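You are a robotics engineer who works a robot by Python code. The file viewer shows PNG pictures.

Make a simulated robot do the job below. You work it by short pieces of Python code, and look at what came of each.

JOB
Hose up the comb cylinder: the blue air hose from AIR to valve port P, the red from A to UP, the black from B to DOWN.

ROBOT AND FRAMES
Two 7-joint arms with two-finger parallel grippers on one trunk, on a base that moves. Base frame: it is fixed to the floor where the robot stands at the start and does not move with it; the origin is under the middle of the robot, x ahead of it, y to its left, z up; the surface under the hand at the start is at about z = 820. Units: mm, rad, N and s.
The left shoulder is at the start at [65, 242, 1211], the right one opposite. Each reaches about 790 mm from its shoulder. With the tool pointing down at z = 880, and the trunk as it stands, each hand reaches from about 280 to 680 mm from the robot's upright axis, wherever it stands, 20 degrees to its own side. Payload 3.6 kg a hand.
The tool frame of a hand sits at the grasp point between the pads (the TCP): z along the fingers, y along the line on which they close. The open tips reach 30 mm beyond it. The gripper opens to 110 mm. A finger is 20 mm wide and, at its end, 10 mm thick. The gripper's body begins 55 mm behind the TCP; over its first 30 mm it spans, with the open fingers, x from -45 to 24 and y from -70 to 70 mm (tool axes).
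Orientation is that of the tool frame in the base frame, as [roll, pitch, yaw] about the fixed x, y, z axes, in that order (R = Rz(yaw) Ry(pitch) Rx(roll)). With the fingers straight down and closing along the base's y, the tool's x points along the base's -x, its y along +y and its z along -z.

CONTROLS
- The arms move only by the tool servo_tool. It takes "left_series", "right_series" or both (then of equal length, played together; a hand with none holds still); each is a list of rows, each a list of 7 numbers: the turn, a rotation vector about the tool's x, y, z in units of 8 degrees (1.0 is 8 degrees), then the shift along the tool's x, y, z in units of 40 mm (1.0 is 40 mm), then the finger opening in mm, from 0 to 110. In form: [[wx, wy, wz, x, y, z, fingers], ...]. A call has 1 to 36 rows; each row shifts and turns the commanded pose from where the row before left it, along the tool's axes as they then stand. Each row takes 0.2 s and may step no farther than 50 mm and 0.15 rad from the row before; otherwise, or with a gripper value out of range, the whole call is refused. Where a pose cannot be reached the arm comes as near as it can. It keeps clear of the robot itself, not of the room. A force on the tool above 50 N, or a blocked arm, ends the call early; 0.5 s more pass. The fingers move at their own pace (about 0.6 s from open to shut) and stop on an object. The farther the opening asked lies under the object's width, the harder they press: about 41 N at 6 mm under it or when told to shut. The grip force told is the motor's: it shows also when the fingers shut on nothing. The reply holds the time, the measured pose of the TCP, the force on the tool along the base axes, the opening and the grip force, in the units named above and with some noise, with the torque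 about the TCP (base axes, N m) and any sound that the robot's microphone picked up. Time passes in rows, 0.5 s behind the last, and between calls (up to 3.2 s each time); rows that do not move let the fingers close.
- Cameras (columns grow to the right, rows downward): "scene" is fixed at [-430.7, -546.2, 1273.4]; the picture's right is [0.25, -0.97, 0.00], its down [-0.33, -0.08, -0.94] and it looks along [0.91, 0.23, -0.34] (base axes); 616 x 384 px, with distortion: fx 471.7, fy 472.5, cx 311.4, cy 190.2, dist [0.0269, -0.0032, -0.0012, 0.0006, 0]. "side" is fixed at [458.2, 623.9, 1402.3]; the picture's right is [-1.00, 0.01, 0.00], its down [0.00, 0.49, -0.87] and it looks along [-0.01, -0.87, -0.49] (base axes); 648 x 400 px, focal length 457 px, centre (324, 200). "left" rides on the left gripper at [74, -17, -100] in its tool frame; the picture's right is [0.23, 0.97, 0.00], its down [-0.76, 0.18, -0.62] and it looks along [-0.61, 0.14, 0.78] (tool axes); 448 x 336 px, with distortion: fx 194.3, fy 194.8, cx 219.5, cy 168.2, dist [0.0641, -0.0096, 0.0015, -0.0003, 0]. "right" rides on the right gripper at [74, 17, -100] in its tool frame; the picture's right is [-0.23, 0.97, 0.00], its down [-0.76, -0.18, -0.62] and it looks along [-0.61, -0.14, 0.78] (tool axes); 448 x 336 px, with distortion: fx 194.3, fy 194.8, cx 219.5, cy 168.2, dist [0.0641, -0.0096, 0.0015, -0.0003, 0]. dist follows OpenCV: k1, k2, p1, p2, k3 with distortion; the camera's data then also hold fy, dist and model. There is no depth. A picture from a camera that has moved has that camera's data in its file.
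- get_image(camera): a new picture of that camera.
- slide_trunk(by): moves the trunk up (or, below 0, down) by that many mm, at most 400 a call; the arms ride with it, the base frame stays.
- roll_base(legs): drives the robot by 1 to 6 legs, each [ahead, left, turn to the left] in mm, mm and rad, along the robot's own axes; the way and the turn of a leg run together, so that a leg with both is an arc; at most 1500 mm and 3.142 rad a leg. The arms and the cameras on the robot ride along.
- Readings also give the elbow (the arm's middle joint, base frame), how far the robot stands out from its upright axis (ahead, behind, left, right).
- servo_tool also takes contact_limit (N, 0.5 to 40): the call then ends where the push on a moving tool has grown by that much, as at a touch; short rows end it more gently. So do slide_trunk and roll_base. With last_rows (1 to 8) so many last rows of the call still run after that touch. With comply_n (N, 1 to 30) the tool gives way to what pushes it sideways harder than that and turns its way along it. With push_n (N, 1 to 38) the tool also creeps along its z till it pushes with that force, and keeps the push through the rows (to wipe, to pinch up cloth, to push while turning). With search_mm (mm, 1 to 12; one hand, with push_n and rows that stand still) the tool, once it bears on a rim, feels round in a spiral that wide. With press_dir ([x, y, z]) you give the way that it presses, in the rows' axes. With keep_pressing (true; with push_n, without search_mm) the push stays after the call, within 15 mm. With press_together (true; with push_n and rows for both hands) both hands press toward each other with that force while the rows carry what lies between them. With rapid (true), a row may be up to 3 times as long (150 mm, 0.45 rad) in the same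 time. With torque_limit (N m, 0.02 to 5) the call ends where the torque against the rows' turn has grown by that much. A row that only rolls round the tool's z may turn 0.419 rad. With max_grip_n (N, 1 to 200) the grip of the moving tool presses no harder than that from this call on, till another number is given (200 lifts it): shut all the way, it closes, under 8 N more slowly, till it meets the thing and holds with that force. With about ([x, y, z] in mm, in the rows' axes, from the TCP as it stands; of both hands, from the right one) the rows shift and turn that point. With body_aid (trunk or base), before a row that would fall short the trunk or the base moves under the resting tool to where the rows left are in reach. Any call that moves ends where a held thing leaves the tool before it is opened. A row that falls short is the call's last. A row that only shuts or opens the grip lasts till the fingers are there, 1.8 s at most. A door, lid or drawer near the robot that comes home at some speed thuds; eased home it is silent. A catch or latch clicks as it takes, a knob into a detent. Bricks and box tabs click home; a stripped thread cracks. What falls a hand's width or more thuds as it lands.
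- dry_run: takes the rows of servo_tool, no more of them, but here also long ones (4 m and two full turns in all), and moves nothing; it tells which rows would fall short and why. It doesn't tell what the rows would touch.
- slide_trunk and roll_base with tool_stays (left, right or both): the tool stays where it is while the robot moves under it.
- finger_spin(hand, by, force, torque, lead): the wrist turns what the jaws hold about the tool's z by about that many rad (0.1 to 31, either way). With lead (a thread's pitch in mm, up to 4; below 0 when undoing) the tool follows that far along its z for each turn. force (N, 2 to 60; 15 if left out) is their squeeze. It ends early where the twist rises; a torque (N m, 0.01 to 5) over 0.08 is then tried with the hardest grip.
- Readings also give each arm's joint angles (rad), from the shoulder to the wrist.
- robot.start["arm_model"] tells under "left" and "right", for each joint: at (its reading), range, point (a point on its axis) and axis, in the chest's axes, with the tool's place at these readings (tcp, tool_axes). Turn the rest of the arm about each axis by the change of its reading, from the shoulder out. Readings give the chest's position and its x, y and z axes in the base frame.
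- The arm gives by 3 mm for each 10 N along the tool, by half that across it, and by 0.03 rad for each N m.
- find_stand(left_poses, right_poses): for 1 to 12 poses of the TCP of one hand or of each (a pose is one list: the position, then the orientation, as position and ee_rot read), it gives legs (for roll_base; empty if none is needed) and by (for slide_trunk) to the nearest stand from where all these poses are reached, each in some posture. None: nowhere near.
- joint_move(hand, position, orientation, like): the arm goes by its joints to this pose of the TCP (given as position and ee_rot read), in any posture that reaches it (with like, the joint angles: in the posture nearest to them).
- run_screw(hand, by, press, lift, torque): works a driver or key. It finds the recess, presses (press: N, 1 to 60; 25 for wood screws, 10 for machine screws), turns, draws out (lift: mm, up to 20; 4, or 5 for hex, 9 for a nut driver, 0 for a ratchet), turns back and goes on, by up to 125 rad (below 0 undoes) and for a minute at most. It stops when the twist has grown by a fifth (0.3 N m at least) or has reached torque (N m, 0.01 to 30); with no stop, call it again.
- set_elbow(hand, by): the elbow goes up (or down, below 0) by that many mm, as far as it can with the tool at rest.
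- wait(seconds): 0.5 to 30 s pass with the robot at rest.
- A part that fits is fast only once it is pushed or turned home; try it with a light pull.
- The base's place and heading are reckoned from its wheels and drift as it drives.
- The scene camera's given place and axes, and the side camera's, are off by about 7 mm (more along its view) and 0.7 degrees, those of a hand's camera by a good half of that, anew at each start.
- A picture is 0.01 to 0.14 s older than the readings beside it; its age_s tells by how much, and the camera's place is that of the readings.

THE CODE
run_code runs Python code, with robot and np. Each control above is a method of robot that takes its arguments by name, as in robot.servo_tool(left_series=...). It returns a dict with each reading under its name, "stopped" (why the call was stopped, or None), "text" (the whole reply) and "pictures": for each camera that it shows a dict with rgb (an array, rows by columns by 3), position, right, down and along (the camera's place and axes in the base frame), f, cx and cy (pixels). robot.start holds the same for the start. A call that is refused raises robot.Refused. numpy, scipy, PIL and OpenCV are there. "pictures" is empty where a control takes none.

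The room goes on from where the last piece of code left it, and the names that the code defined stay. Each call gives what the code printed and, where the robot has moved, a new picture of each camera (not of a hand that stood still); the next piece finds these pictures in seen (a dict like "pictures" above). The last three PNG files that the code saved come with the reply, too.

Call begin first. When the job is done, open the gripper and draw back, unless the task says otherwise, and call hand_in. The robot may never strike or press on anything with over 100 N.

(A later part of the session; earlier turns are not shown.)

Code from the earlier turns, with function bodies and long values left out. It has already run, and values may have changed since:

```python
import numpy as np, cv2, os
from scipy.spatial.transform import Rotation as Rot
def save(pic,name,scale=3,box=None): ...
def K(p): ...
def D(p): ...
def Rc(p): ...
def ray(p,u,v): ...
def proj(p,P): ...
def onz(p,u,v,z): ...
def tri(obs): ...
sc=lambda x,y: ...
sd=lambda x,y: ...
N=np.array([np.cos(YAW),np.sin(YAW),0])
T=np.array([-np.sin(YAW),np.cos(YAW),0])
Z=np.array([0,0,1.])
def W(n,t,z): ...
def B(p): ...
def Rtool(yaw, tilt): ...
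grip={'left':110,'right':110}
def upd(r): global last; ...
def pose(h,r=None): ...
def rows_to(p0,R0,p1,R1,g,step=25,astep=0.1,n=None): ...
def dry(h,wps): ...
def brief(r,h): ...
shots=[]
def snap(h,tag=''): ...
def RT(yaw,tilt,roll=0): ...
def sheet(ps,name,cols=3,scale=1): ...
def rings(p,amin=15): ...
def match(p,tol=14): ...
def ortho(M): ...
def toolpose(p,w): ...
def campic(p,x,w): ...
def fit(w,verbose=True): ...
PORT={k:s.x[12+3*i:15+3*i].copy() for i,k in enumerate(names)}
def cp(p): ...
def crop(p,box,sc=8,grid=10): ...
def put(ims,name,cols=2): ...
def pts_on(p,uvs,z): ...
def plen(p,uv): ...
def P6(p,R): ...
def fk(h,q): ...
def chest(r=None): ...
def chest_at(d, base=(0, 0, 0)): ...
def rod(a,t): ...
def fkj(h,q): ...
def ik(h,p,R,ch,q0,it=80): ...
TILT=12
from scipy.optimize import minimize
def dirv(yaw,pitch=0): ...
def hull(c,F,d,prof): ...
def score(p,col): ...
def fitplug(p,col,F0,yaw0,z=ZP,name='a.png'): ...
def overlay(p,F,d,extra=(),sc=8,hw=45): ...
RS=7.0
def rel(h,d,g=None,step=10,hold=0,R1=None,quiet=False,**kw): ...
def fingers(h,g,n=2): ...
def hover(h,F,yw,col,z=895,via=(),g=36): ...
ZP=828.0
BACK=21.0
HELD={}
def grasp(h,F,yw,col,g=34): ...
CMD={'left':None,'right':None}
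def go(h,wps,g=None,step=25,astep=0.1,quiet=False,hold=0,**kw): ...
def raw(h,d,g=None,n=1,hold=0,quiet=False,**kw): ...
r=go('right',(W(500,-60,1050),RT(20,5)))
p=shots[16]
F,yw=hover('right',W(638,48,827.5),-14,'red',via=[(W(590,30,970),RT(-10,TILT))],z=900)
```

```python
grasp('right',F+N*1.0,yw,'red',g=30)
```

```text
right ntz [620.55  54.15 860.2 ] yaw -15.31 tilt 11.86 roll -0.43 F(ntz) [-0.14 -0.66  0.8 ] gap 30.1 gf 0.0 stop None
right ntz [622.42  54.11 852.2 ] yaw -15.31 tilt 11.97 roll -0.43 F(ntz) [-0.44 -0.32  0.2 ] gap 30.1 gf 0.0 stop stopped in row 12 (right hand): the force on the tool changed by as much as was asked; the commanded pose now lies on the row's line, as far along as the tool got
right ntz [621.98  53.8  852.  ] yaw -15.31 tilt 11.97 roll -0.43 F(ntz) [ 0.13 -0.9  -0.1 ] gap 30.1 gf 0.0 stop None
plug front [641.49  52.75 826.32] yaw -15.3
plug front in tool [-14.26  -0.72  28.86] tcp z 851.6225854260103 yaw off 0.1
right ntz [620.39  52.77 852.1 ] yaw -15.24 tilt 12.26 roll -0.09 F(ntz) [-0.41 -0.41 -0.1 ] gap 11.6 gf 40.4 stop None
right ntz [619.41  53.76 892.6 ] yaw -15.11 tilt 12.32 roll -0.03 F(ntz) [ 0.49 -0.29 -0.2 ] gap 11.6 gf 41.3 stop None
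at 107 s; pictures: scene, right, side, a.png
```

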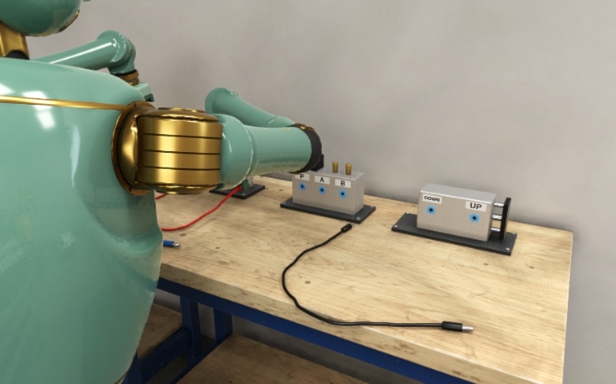

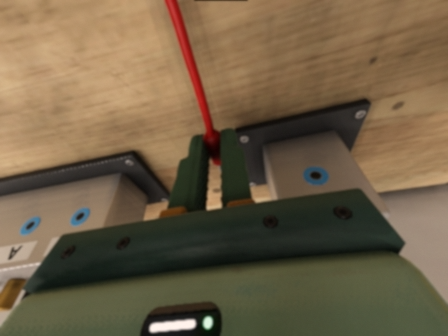

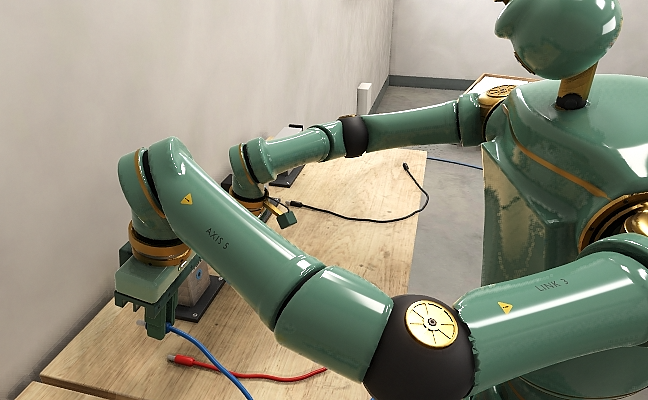

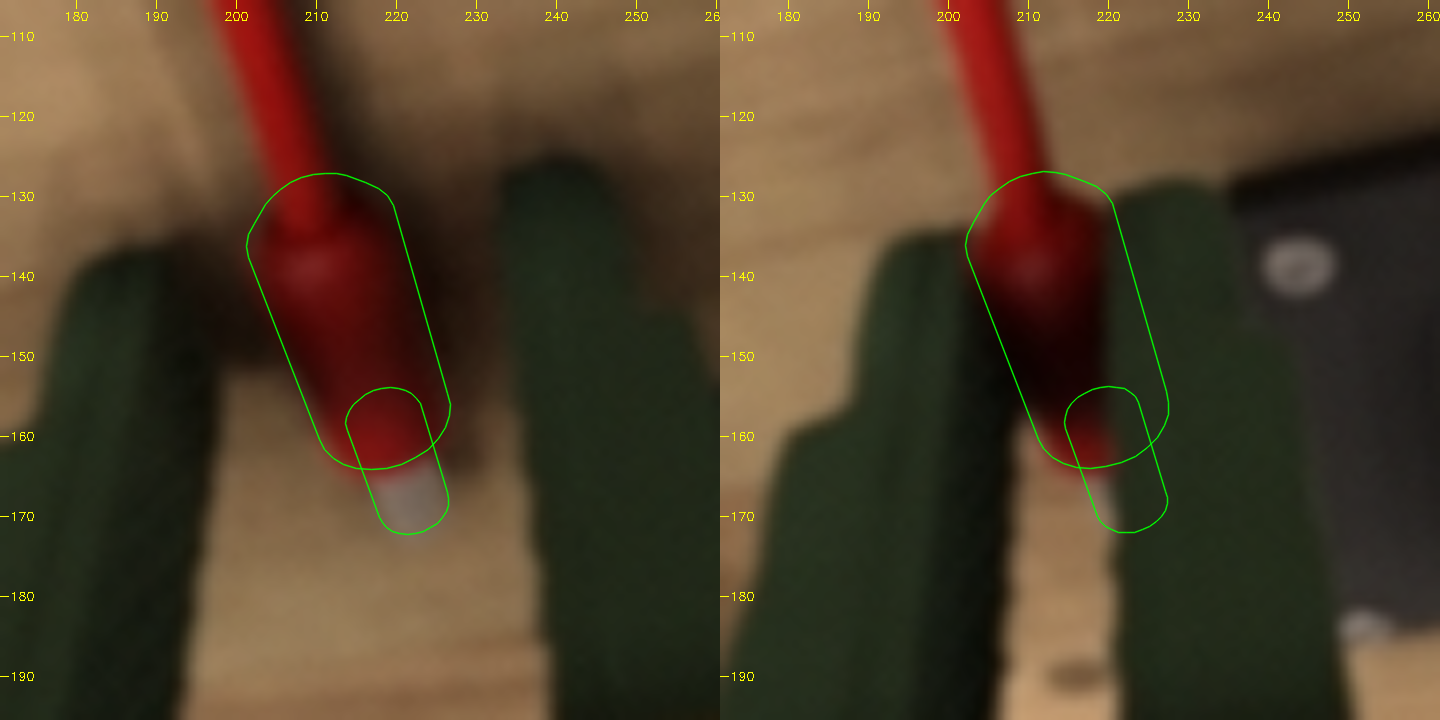

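```python
r=go('right',[(W(590,30,940),RT(-25,TILT)),(W(540,-100,1000),RT(-55,TILT)),(W(520,-300,1020),RT(-70,TILT))],step=18,astep=0.07,hold=2)
print(r['right_joint angles'],r['right_elbow'])
```

```text
right ntz [ 521.94 -299.46 1019.2 ] yaw -70.27 tilt 11.69 roll -0.26 F(ntz) [-0.51 -0.03  0.4 ] gap 11.6 gf 41.1 stop None
[2.115, 1.368, -1.607, 2.049, 2.447, -2.363, 2.759] [184.4, -536.6, 1141.5]
at 113 s; pictures: scene, right, side
```

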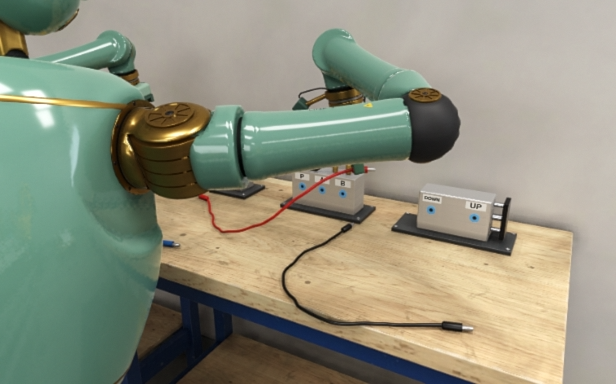

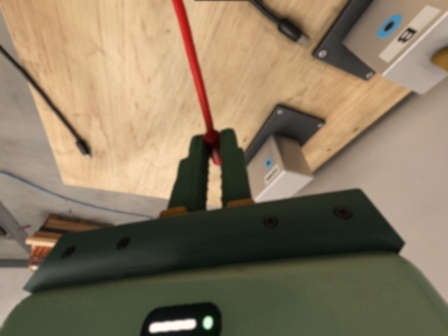

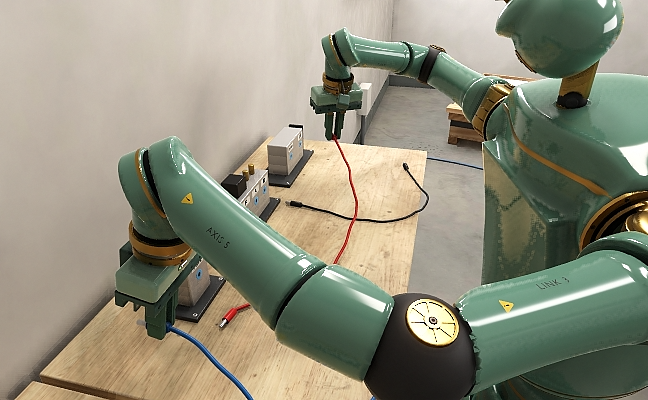

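```python
r=go('right',[(W(480,-480,1020),RT(-70,TILT)),(W(490,-590,950),RT(-70,TILT))],step=18,astep=0.07,hold=1)
a=snap('scene');b=snap('side')
r=go('right',[(W(545,-560,900),RT(-45,TILT)),(W(590,-520,880),RT(-20,TILT))],step=15,astep=0.07,hold=1)
print(r['right_joint angles'],r['right_elbow'])
put([a['rgb'],b['rgb']],'a.png')
```

```text
right ntz [ 489.39 -589.18  948.5 ] yaw -70.24 tilt 12.03 roll -0.37 F(ntz) [ 0.46 -0.6   0.3 ] gap 11.6 gf 40.9 stop None
right ntz [ 589.46 -519.81  879.1 ] yaw -20.00 tilt 11.63 roll 0.15 F(ntz) [ 0.27  0.17 -0.7 ] gap 11.6 gf 41.3 stop None
[2.138, 1.571, -2.028, 1.382, 1.993, -1.485, 0.597] [132.3, -554.8, 1097.8]
at 121 s; pictures: scene, right, side, a.png
```

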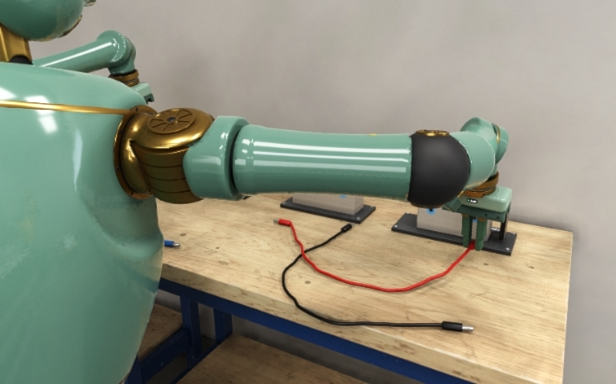

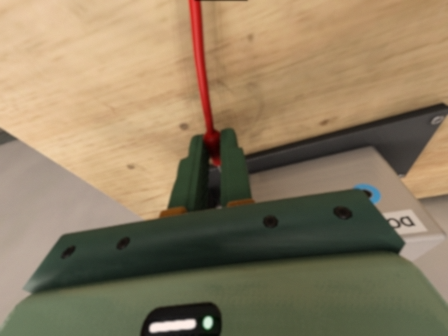

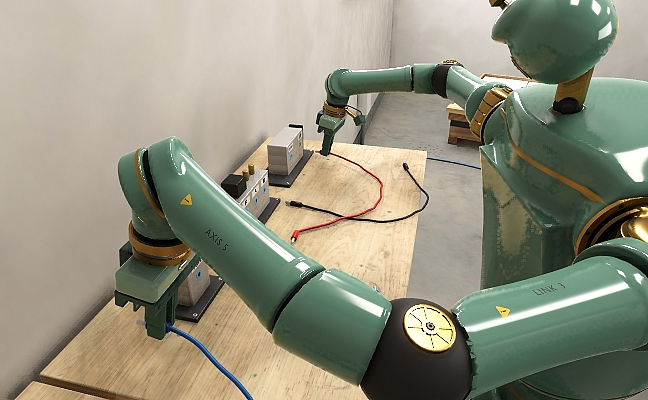

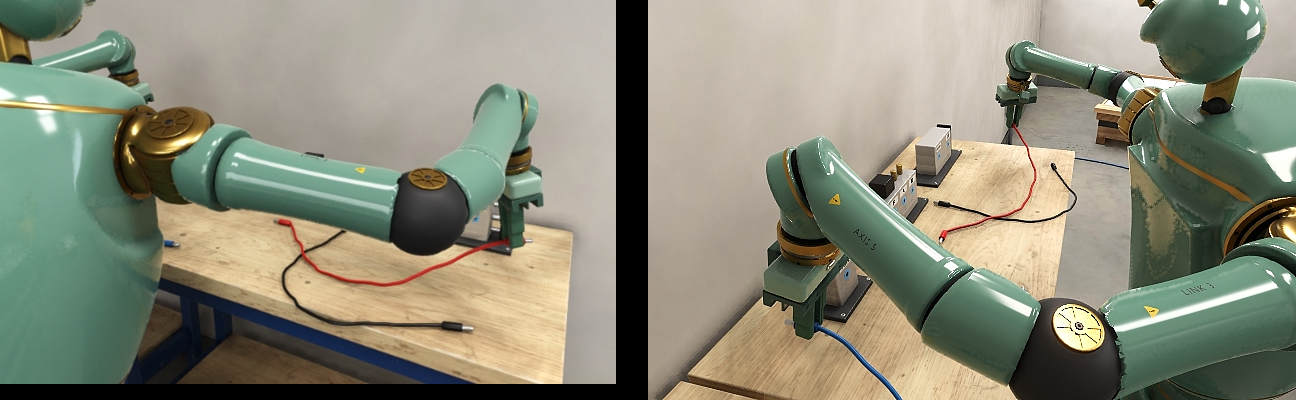

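```python
def setdown(h,n,t,yw,up=910):
    go(h,(W(n,t,861),RT(yw,TILT)),step=12,quiet=True)
    raw(h,[0,0,-8.5],n=4,contact_limit=4)
    fingers(h,34,3)
    go(h,(W(n,t,up),RT(yw,TILT)),step=15)
    return snap(h,'set')
pr1=setdown('right',592,-518,-20)
F_red1,yw_red1=fitplug(pr1,'red',W(613,-520,ZP),-20,name='b.png')
sideP=snap('side');print([B(onz(sideP,u,v,827.5)) for u,v in((294,237),(297,231))])
r=go('right',[(W(540,-400,970),RT(0,TILT)),(W(550,-150,950),RT(45,TILT))],hold=1);print(r['right_joint angles'],r['right_elbow'])
p=snap('right')
```

```text
right ntz [ 592.51 -518.41  853.8 ] yaw -20.11 tilt 11.75 roll 0.15 F(ntz) [ 0.19  0.46 -0.4 ] gap 11.6 gf 41.0 stop None
right ntz [ 592.97 -518.19  854.  ] yaw -20.23 tilt 11.86 roll -0.43 F(ntz) [ 0.85 -0.09 -0.8 ] gap 33.5 gf 0.0 stop None
right ntz [ 592.21 -517.66  910.5 ] yaw -20.23 tilt 11.86 roll -0.43 F(ntz) [-0.03  0.51 -0.1 ] gap 33.5 gf 0.0 stop None
plug front [ 613.34 -524.17  827.3 ] yaw -31.9
[array([558.45, -93.19, 827.5 ]), array([ 558.98, -118.25,  827.5 ])]
right ntz [ 547.69 -150.69  951.3 ] yaw 45.14 tilt 12.32 roll -0.20 F(ntz) [0.24 0.27 0.2 ] gap 33.5 gf 0.1 stop None
[2.168, 1.114, -1.913, 2.011, 2.136, -1.524, 0.529] [255.8, -509.0, 1154.0]
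at 129 s; pictures: scene, right, side, b.png
```

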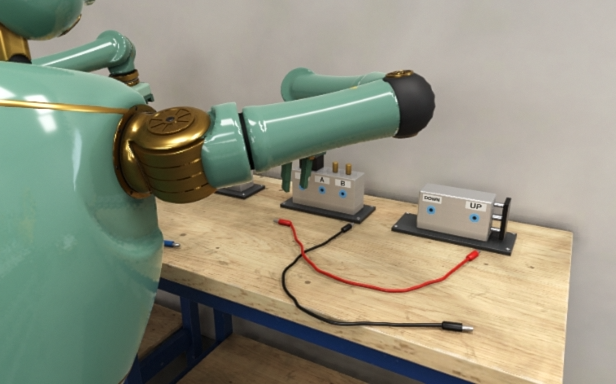

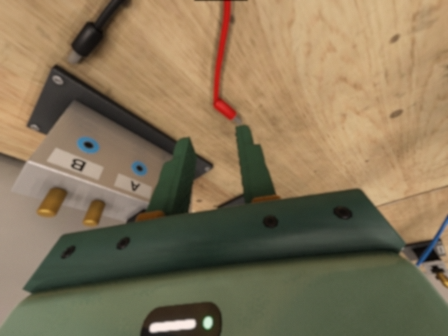

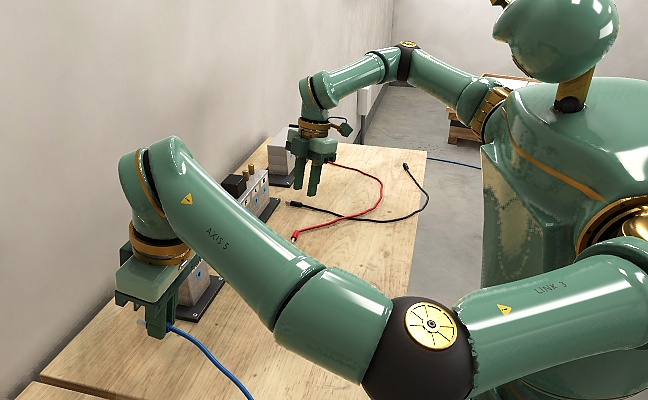

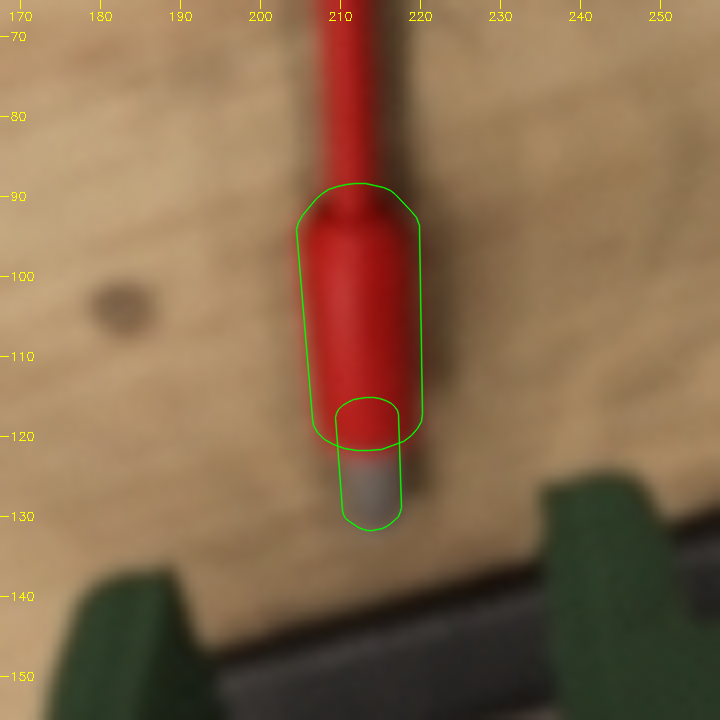

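```python
a=pts_on(p,[(234,115),(218,103)],827.5);print(a)
d=a[0]-a[1];y0=np.degrees(np.arctan2(d[1],d[0]))-14.3
F,yw=fitplug(p,'red',W(*a[0]),y0,name='b.png')
F,yw=hover('right',F,yw,'red',z=900)
```

```text
[[ 561.9   -95.63  827.5 ]
 [ 564.58 -122.05  827.5 ]]
plug front [566.11 -97.21 827.3 ] yaw 67.0
right ntz [ 561.82 -116.65  899.2 ] yaw 67.19 tilt 12.20 roll 0.03 F(ntz) [-0.29  0.75 -0.1 ] gap 35.7 gf 0.1 stop None
[1.976, 0.993, -1.857, 1.878, 2.1, -1.431, 0.087] [294.1, -489.1, 1130.2]
plug front [566.46 -97.33 827.3 ] yaw 66.9
at 130 s; pictures: scene, right, side, b.png, a.png
```

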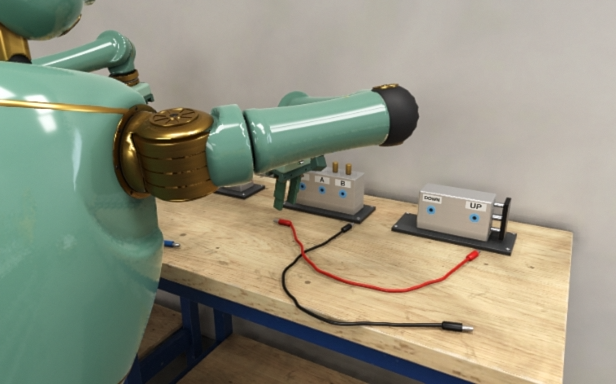

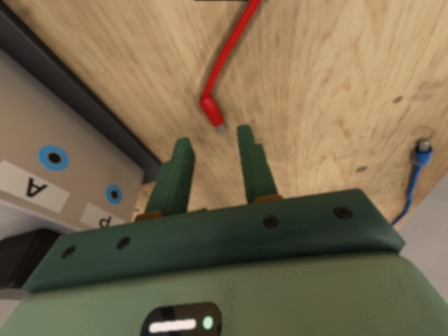

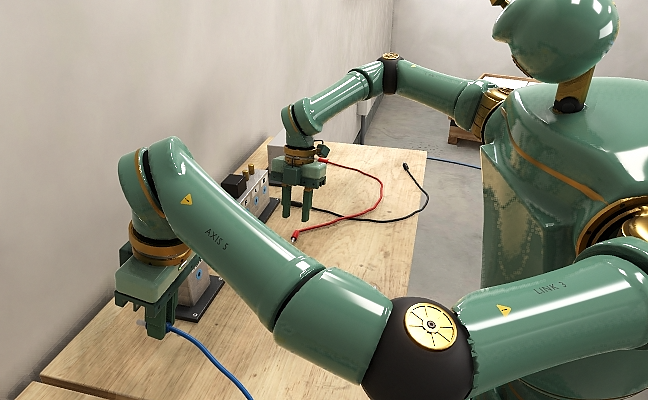

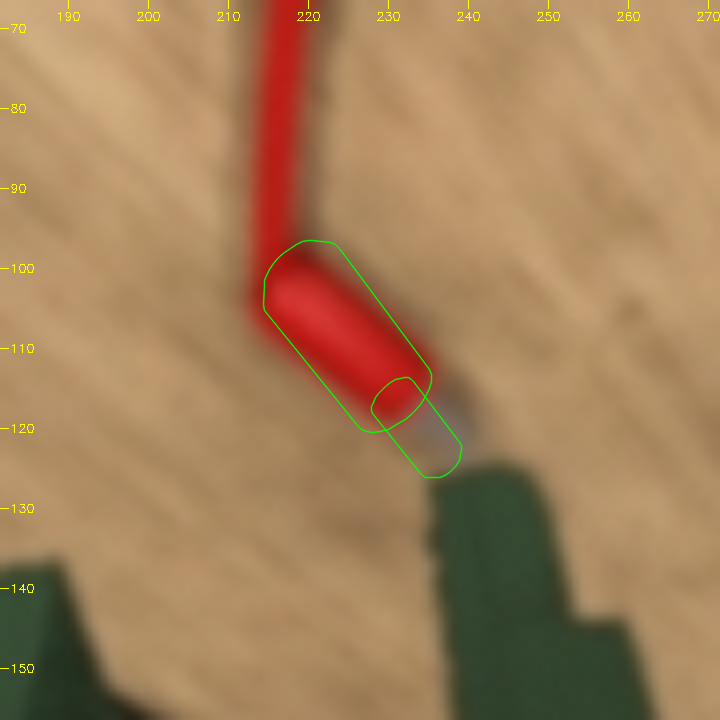

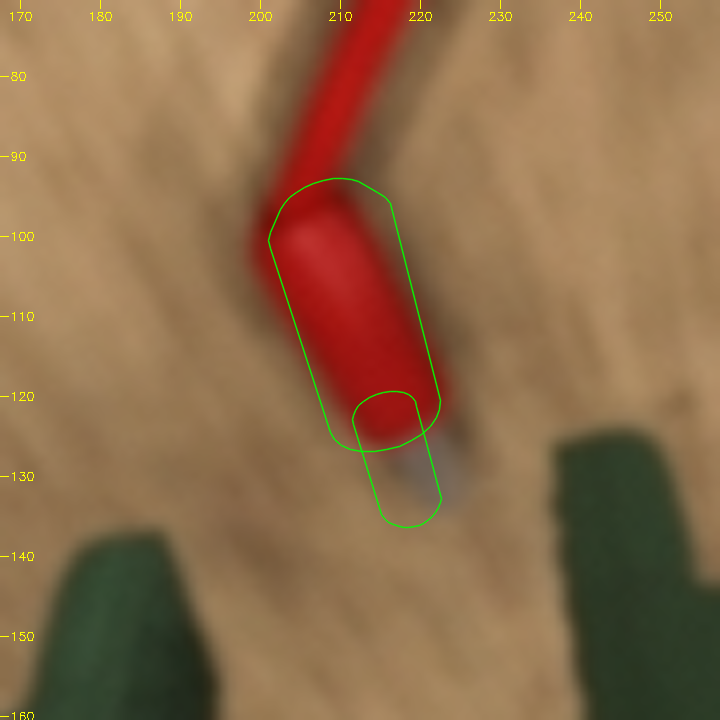

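```python
def score(p,col):
    im=p['rgb'].astype(float);R_,G_,B_=im[...,0],im[...,1],im[...,2];s=im.sum(2)+10
    if col=='blue': return np.clip(((B_-R_)/s+0.1)/0.25,0,1)
    if col=='red': return np.clip(((R_-G_)/s-0.2)/0.25,0,1)
    return np.clip((62-(R_+2*(R_-B_))*0.5)/50,0,1)
def fitplug(p,col,F0,yaw0,z=827.3,name='a.png'):
    c=cp(p);sc_=score(p,col);u=proj(c,F0-dirv(yaw0)*15);x0,y0=int(max(u[0]-45,0)),int(max(u[1]-45,0))
    s4=cv2.resize(sc_[y0:y0+90,x0:x0+90],None,fx=4,fy=4,interpolation=cv2.INTER_LINEAR)
    def cost(x):
        F=np.array([x[0],x[1],z]);m=np.zeros(s4.shape,np.uint8)
        cv2.fillConvexPoly(m,np.round((((hull(c,F,dirv(x[2]),[(0,6.6),(-24,6.6)])-[x0,y0])+.5)*4-.5)*16).astype(np.int32),255,cv2.LINE_AA,4)
        m2=np.zeros(s4.shape,np.uint8)
        cv2.fillConvexPoly(m2,np.round((((hull(c,F,dirv(x[2]),[(3,8.5),(-15,8.5)])-[x0,y0])+.5)*4-.5)*16).astype(np.int32),255,cv2.LINE_AA,4)
        m=m/255.;o=np.clip(m2/255.-m,0,1)
        return -(m*(2*s4-1)).sum()+(o*s4).sum()*1.0
    best=None
    for dx in(-7,0,7):
        for dy in(-7,0,7):
            x=np.array([F0[0]+dx,F0[1]+dy,yaw0])
            o=minimize(cost,x,method='Nelder-Mead',options=dict(initial_simplex=np.vstack([x,x+np.diag([4,4,8])]),xatol=.05,fatol=1))
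            if best is None or o.fun<best.fun: best=o
    F=np.array([best.x[0],best.x[1],z]);yaw=best.x[2]
    print('plug front',B(F),'yaw %.1f'%yaw)
    if name: put([overlay(p,F,dirv(yaw))],name,1)
    return F,yaw
F,yw=fitplug(shots[-1],'red',F,78,name='b.png')
F,yw=hover('right',F,yw,'red',z=880,g=32)
```

```text
plug front [564.16 -98.45 827.3 ] yaw 79.0
right ntz [ 565.5  -119.73  881.2 ] yaw 78.76 tilt 12.15 roll 0.26 F(ntz) [ 0.1  -0.39 -0.3 ] gap 31.7 gf 0.2 stop None
[1.904, 0.979, -1.827, 1.82, 2.119, -1.438, -0.162] [297.4, -484.9, 1116.6]
plug front [565.01 -97.67 827.3 ] yaw 77.9
at 131 s; pictures: scene, right, side, b.png, a.png
```

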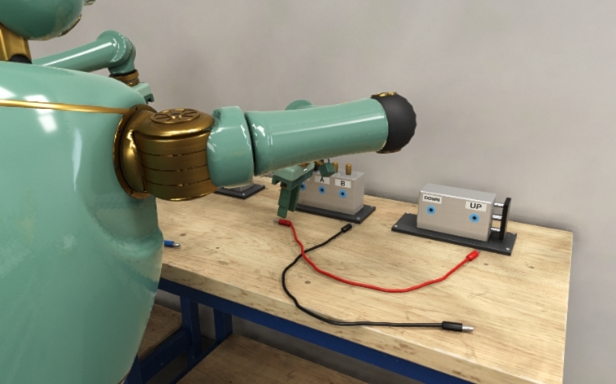

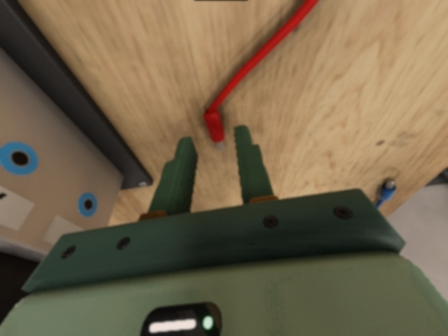

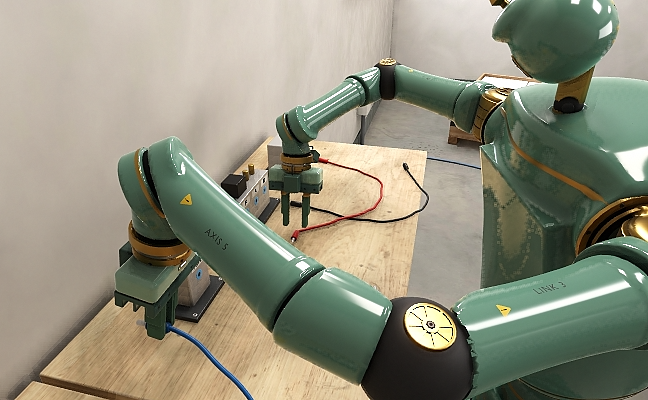

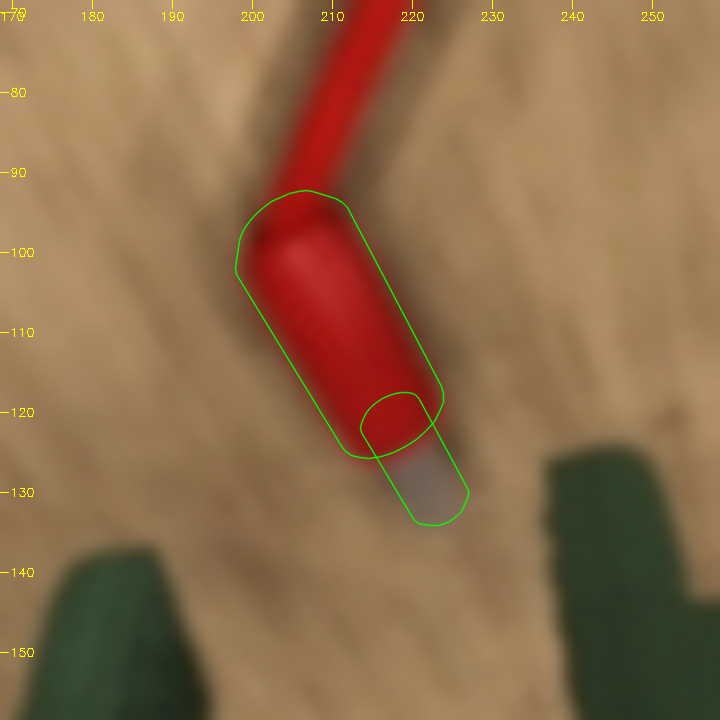

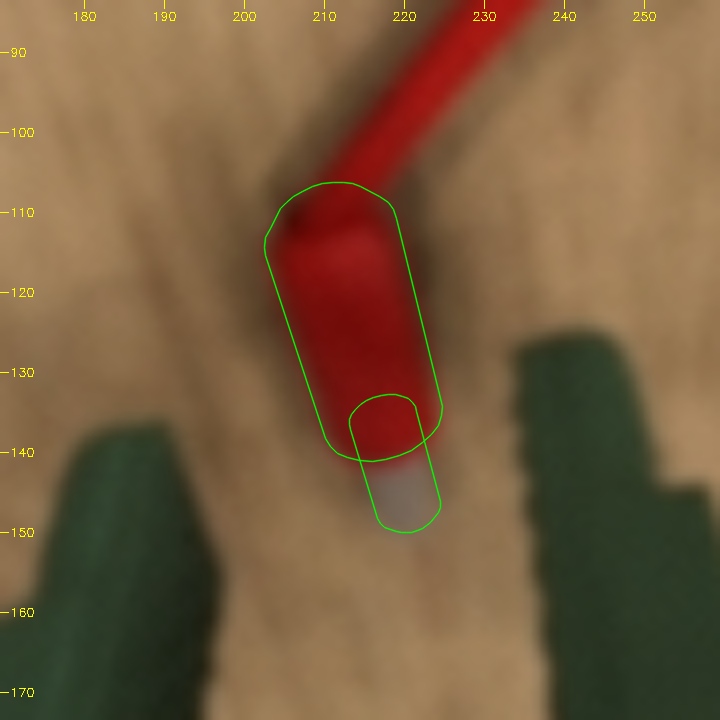

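```python
ft=grasp('right',F+dirv(yw)*0.7,yw,'red',g=30)
if ft is not None:
    go('right',[(W(570,-140,900),RT(35,TILT)),(W(590,-172,885),RT(-20,TILT))],step=12,astep=0.07)
    pr2=setdown('right',592,-172,-20)
    F_red2,yw_red2=fitplug(pr2,'red',W(613,-172,ZP),-14,name='b.png')
```

```text
right ntz [ 565.81 -119.76  860.5 ] yaw 77.95 tilt 11.92 roll -0.03 F(ntz) [-0.42  0.82 -0.1 ] gap 30.1 gf 0.1 stop None
right ntz [ 565.78 -118.83  851.8 ] yaw 77.94 tilt 12.03 roll -0.09 F(ntz) [-0.39 -0.51 -0.6 ] gap 30.1 gf 0.0 stop stopped in row 11 (right hand): the force on the tool changed by as much as was asked; the commanded pose now lies on the row's line, as far along as the tool got
right ntz [ 565.4  -119.35  852.  ] yaw 77.89 tilt 12.03 roll -0.03 F(ntz) [0.07 0.12 0.2 ] gap 30.1 gf 0.1 stop None
plug front [564.75 -99.51 826.99] yaw 78.2
plug front in tool [-14.5    0.38  28.94] tcp z 852.29226157113 yaw off 0.3
right ntz [ 565.83 -119.03  853.4 ] yaw 77.95 tilt 11.92 roll -0.03 F(ntz) [-1.26 -0.32 -0.6 ] gap 11.6 gf 41.0 stop None
right ntz [ 565.85 -117.89  892.  ] yaw 77.89 tilt 11.92 roll -0.03 F(ntz) [ 0.7  -0.34 -0.5 ] gap 11.6 gf 41.0 stop None
right ntz [ 590.74 -172.22  884.9 ] yaw -19.85 tilt 12.09 roll 0.03 F(ntz) [ 0.73 -0.43 -0.3 ] gap 11.6 gf 40.8 stop None
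right ntz [ 590.72 -172.13  853.  ] yaw -19.74 tilt 12.09 roll 0.03 F(ntz) [0.55 0.66 0.1 ] gap 11.6 gf 40.5 stop None
right ntz [ 590.33 -172.64  853.4 ] yaw -19.74 tilt 12.09 roll 0.03 F(ntz) [ 0.   -0.82 -0.5 ] gap 33.5 gf 0.0 stop None
right ntz [ 592.08 -172.19  910.1 ] yaw -19.71 tilt 12.09 roll 0.15 F(ntz) [ 0.12 -0.07 -0.5 ] gap 33.5 gf 0.0 stop None
plug front [ 612.74 -174.46  827.3 ] yaw -19.4
at 147 s; pictures: scene, right, side, a.png, b.png
```

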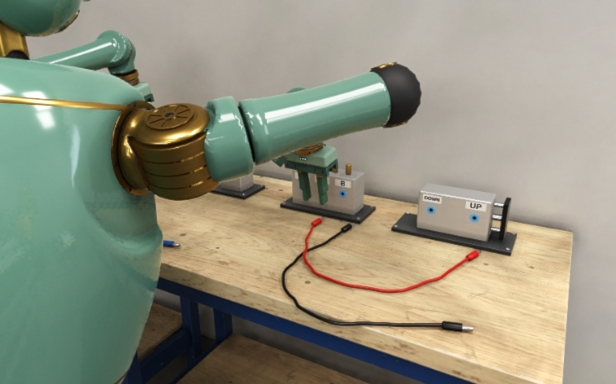

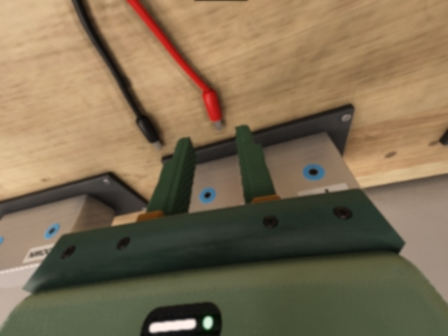

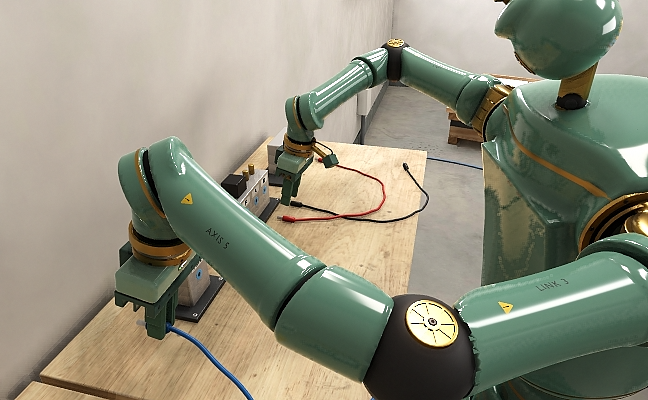

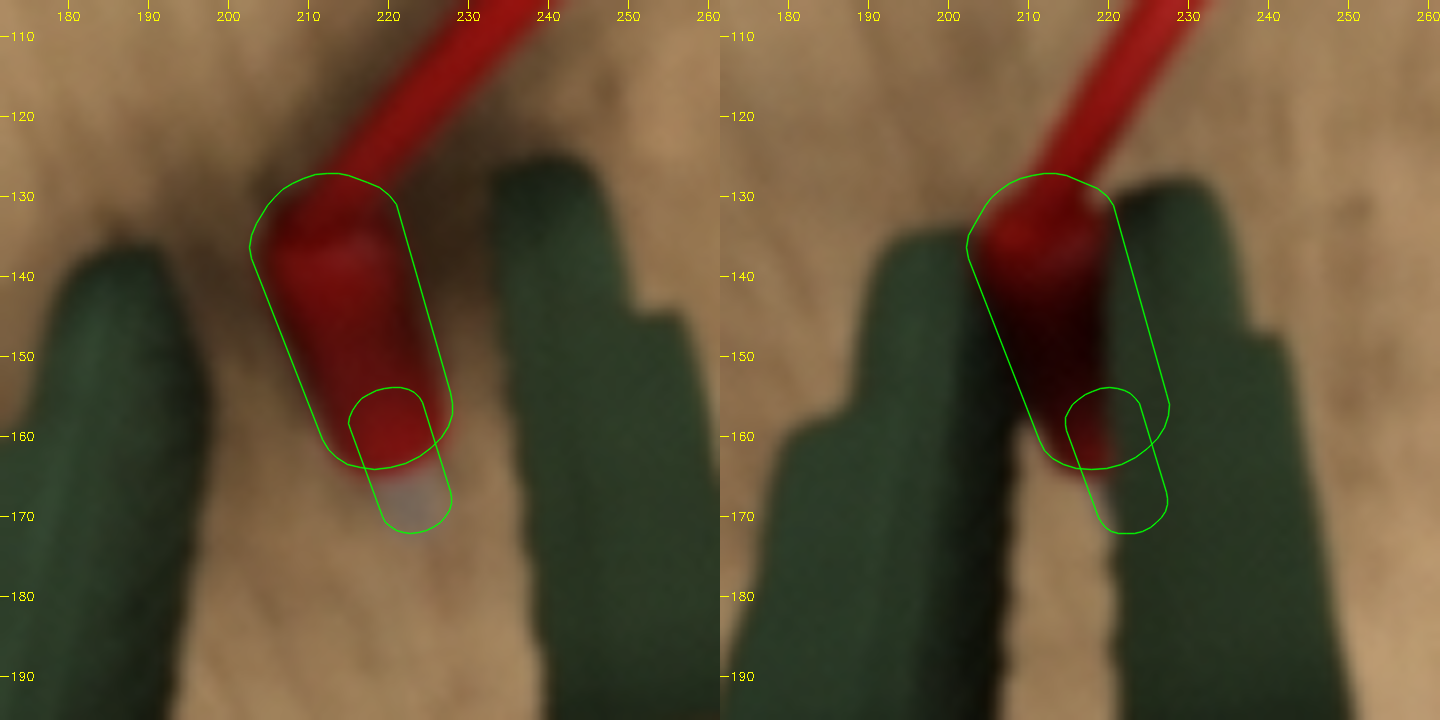

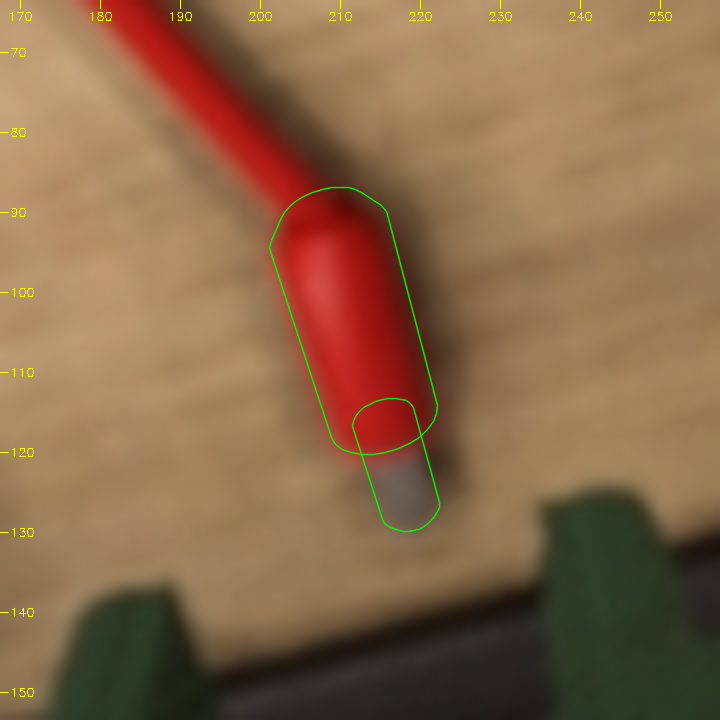

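```python
go('right',[(W(560,-172,980),RT(0,TILT)),(W(440,-120,1020),RT(70,20))],g=110)
pa=snap('right')
def portpose(h,k,gap,off=(0,0)):
    # tool pose that puts the nipple's tip gap mm before port k
    R=RT(-14.3,TILT);tip=HELD[h]['F']+16*HELD[h]['d']
    return PORT[k]-N*gap+T*off[0]+Z*off[1]-R@tip,R
q,R=portpose('left','AIR',45)
r=go('left',[(W(595,230,970),R),(q,R)],step=15,hold=2);print(r['left_joint angles'],r['left_elbow'])
p=snap('left');pb=snap('right')
def showport(p,k,h,hw=45):
    q,R=toolpose(p,0.5);return overlay(p,q+R@HELD[h]['F'],R@HELD[h]['d'],[(PORT[k],9.7),(PORT[k],4)],hw=hw)
put([showport(p,'AIR','left')],'a.png',1);put([pa['rgb'],pb['rgb']],'b.png')
```

```text
right ntz [ 439.66 -117.55 1020.3 ] yaw 69.81 tilt 20.00 roll -0.03 F(ntz) [0.56 0.25 1.  ] gap 109.5 gf 0.0 stop None
left ntz [586.74 128.92 905.6 ] yaw -14.19 tilt 12.15 roll -0.03 F(ntz) [-0.32  0.02  0.  ] gap 11.4 gf 40.9 stop None
[1.677, 0.073, -1.456, 1.199, 1.827, -1.799, 1.431] [411.9, 234.2, 1080.6]
at 155 s; pictures: scene, right, left, side, a.png, b.png
```

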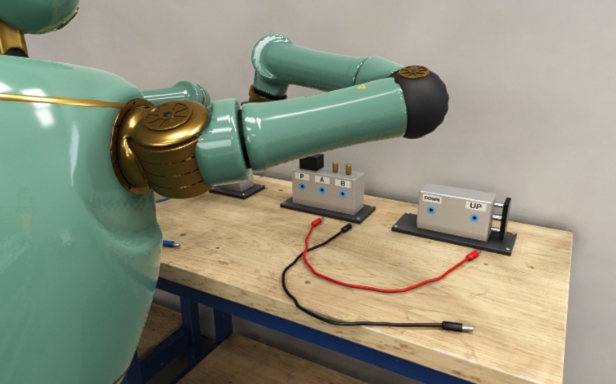

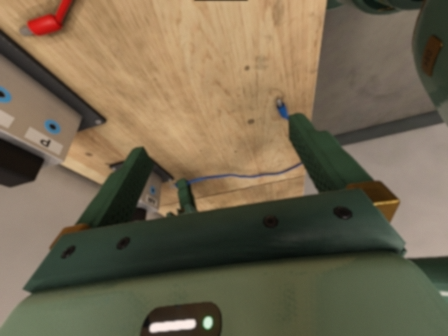

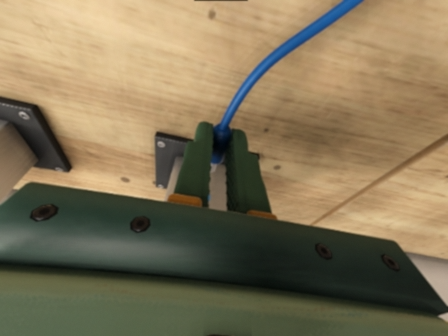

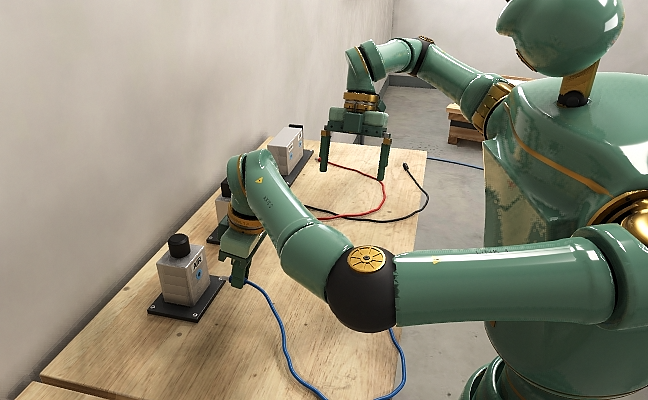

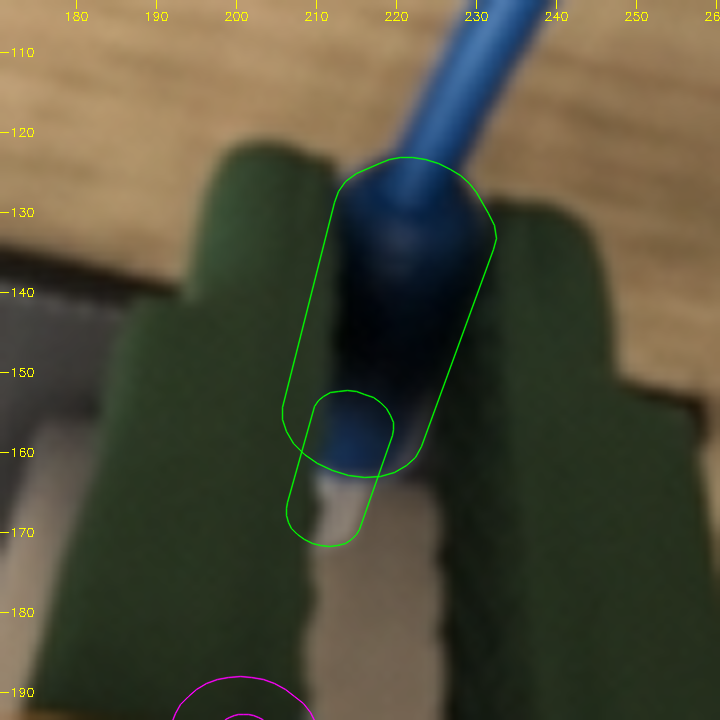

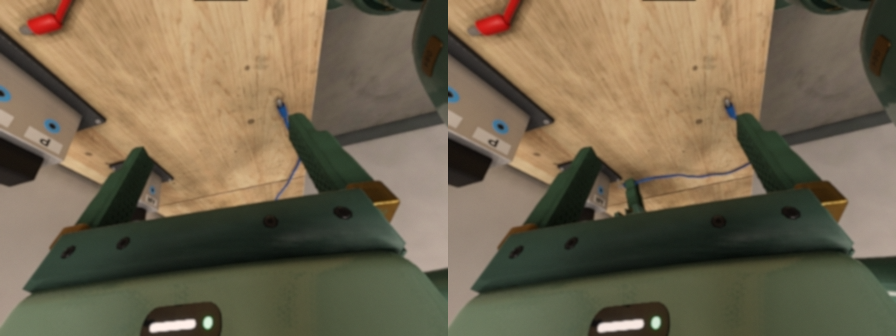

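```python
def bore(p,k,rad=7):
    # dark centre of the port near its predicted place
    c=cp(p);u=proj(c,PORT[k]);im=cv2.resize(p['rgb'].astype(np.float32),None,fx=4,fy=4,interpolation=cv2.INTER_CUBIC)
    b=im[...,2];U=(u+.5)*4-.5;yy,xx=np.mgrid[:b.shape[0],:b.shape[1]]
    best=None
    ring=np.clip((im[...,2]-im[...,0])/40,0,1)
    th=np.linspace(0,2*np.pi,36,endpoint=False);cir=np.outer(np.cos(th),T)+np.outer(np.sin(th),Z)
    from scipy.ndimage import map_coordinates as mc
    def samp(I,X):
        uv=(proj(c,X)+.5)*4-.5;return mc(I,[uv[:,1],uv[:,0]],order=1)
    def cost(x):
        X=PORT[k]+T*x[0]+Z*x[1]
        return samp(b,X+2.6*cir).mean()-samp(b,X+5.6*cir).mean()
    g=[(cost((a,bb)),a,bb) for a in np.arange(-5,5.1,1) for bb in np.arange(-5,5.1,1)];_,a,bb=min(g)
    o=minimize(cost,[a,bb],method='Nelder-Mead',options=dict(initial_simplex=np.array([[a,bb],[a+.7,bb],[a,bb+.7]]),xatol=.02,fatol=.01))
    return PORT[k]+T*o.x[0]+Z*o.x[1],-o.fun
def aimcheck(h,k,p):
    X,con=bore(p,k);q,R=toolpose(p,0.5);tip=q+R@(HELD[h]['F']+16*HELD[h]['d'])
    print('bore',B(X),'contrast %.0f'%con,'bore-tip (n,t,z)',B(X-tip))
    return X-tip,overlay(p,q+R@HELD[h]['F'],R@HELD[h]['d'],[(X,9.7),(X,4)])
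go('left',portpose('left','AIR',8,(-9,0)),step=10,hold=2)
p=snap('left');e,im1=aimcheck('left','AIR',p)
put([im1,crop(p,(175,110,265,200))],'a.png')
```

```text
left ntz [625.54 120.03 906.6 ] yaw -14.19 tilt 12.15 roll -0.03 F(ntz) [-0.41 -0.   -0.5 ] gap 11.4 gf 40.7 stop None
bore [671.73 128.25 881.44] contrast 57 bore-tip (n,t,z) [ 8.16  8.14 -0.57]
at 156 s; pictures: scene, left, side, a.png
```

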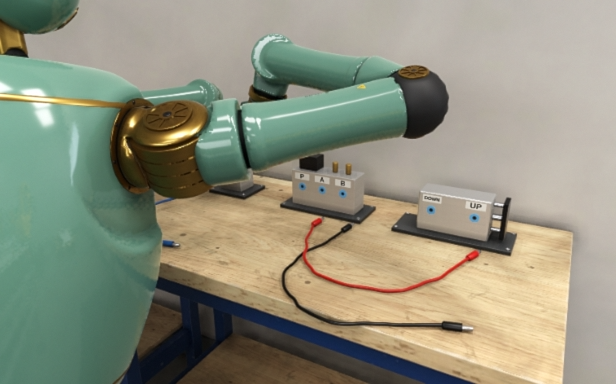

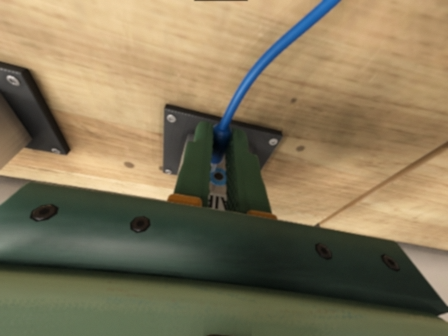

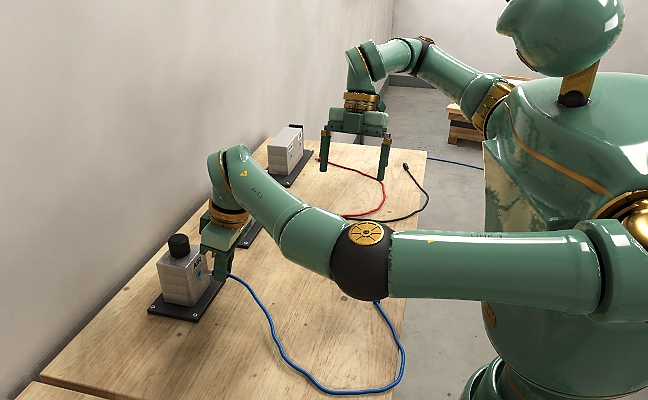

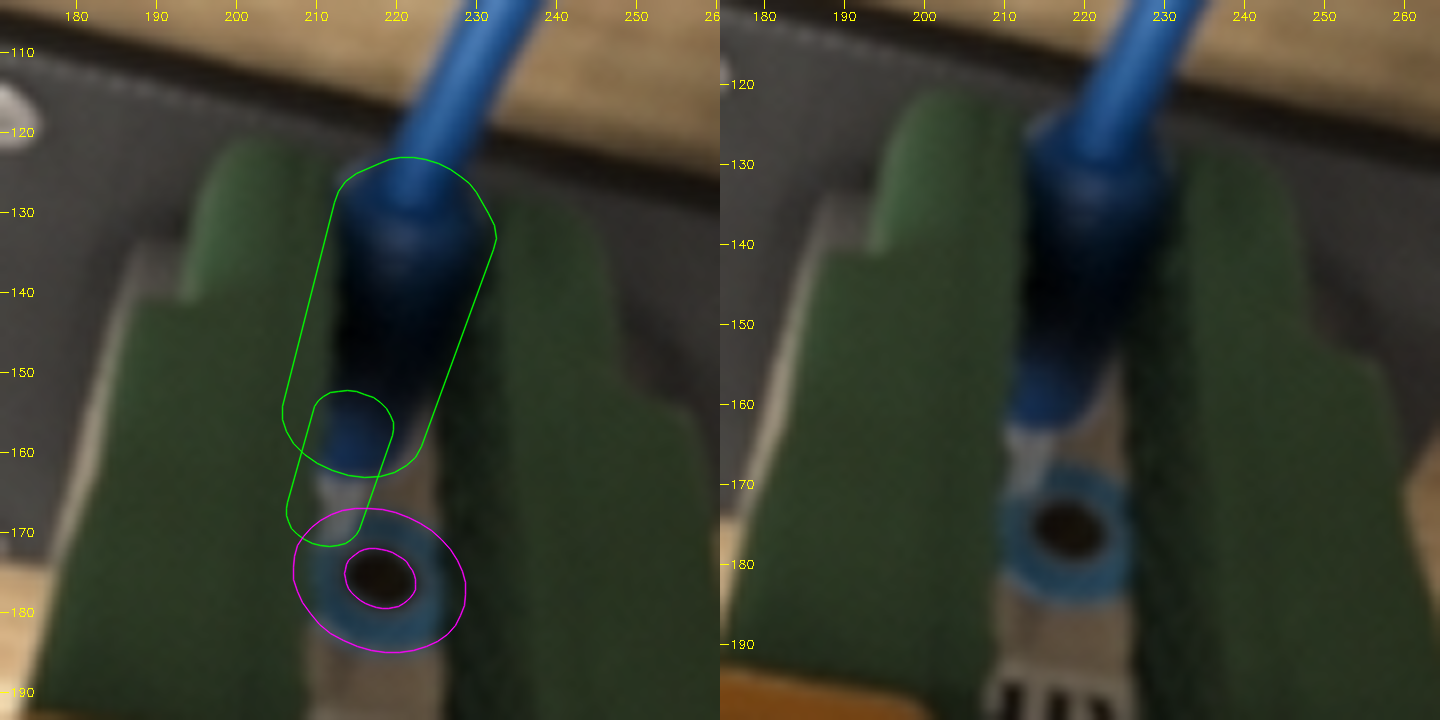

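```python
raw('left',T*8.5+Z*-0.6,n=2,hold=1)
def tipdepth(h,k):
    q,R=pose(h);return B(q+R@(HELD[h]['F']+16*HELD[h]['d'])-PORT[k])
print(tipdepth('left','AIR'))
r=raw('left',N*24,n=24,contact_limit=6);print(tipdepth('left','AIR'));print(r['text'])
p=snap('left');s_=snap('side')
put([crop(p,(175,110,265,200)),crop(s_,(160,225,250,315))],'a.png')
```

```text
left ntz [626.27 128.06 907.  ] yaw -14.19 tilt 12.15 roll -0.03 F(ntz) [-0.34  0.94 -0.3 ] gap 11.4 gf 40.7 stop None
[-7.64 -0.14  1.34]
left ntz [640.05 128.27 905.4 ] yaw -14.19 tilt 12.15 roll -0.03 F(ntz) [ 2.25  1.71 -1.6 ] gap 11.4 gf 41.3 stop stopped in row 17 (left hand): the force on the tool changed by as much as was asked; the commanded pose now lies on the row's line, as far along as the tool got
[ 6.13  0.07 -0.26]
clock: 161.0
left_position: [651.9, -33.8, 905.4]
left_ee_rot: [-3.141, 0.212, 2.894]
left_contact_force: [2.6, 1.1, -1.6]
left_moment: [0.02, 0.0, 0.01]
left_finger_gap: 11.4
left_grip_force: 41.3
left_joint angles: [1.681, -0.12, -1.398, 0.75, 1.772, -1.735, 1.147]
left_elbow: [403.3, 176.6, 1080.9]
right_position: [397.3, -222.9, 1020.2]
right_ee_rot: [-3.141, 0.348, -1.925]
right_contact_force: [-0.9, -0.2, 0.8]
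right_moment: [-0.01, 0.0, 0.03]
right_finger_gap: 109.5
right_grip_force: 0.0
right_joint angles: [2.211, 1.23, -1.7, 2.325, 2.365, -1.581, 0.349]
right_elbow: [217.5, -524.2, 1161.5]
left joints allow a turn about the tool's z of: [4.014, -1.92]
trunk travel left (down, up): [-230.0, 534.0]
robot x, y, heading: [-0.6, 0.0, 0.003]
stands out: [687.0, 272.0, 301.0, 591.0]
chest position: [79.1, -0.8, 1116.6]
chest axes: [[0.9758, -0.0001, -0.2185], [0.0001, 1.0, 0.0002], [0.2185, -0.0002, 0.9758]]
stopped in row 17 (left hand): the force on the tool changed by as much as was asked; the commanded pose now lies on the row's line, as far along as the tool got
at 161 s; pictures: scene, left, side, a.png
```

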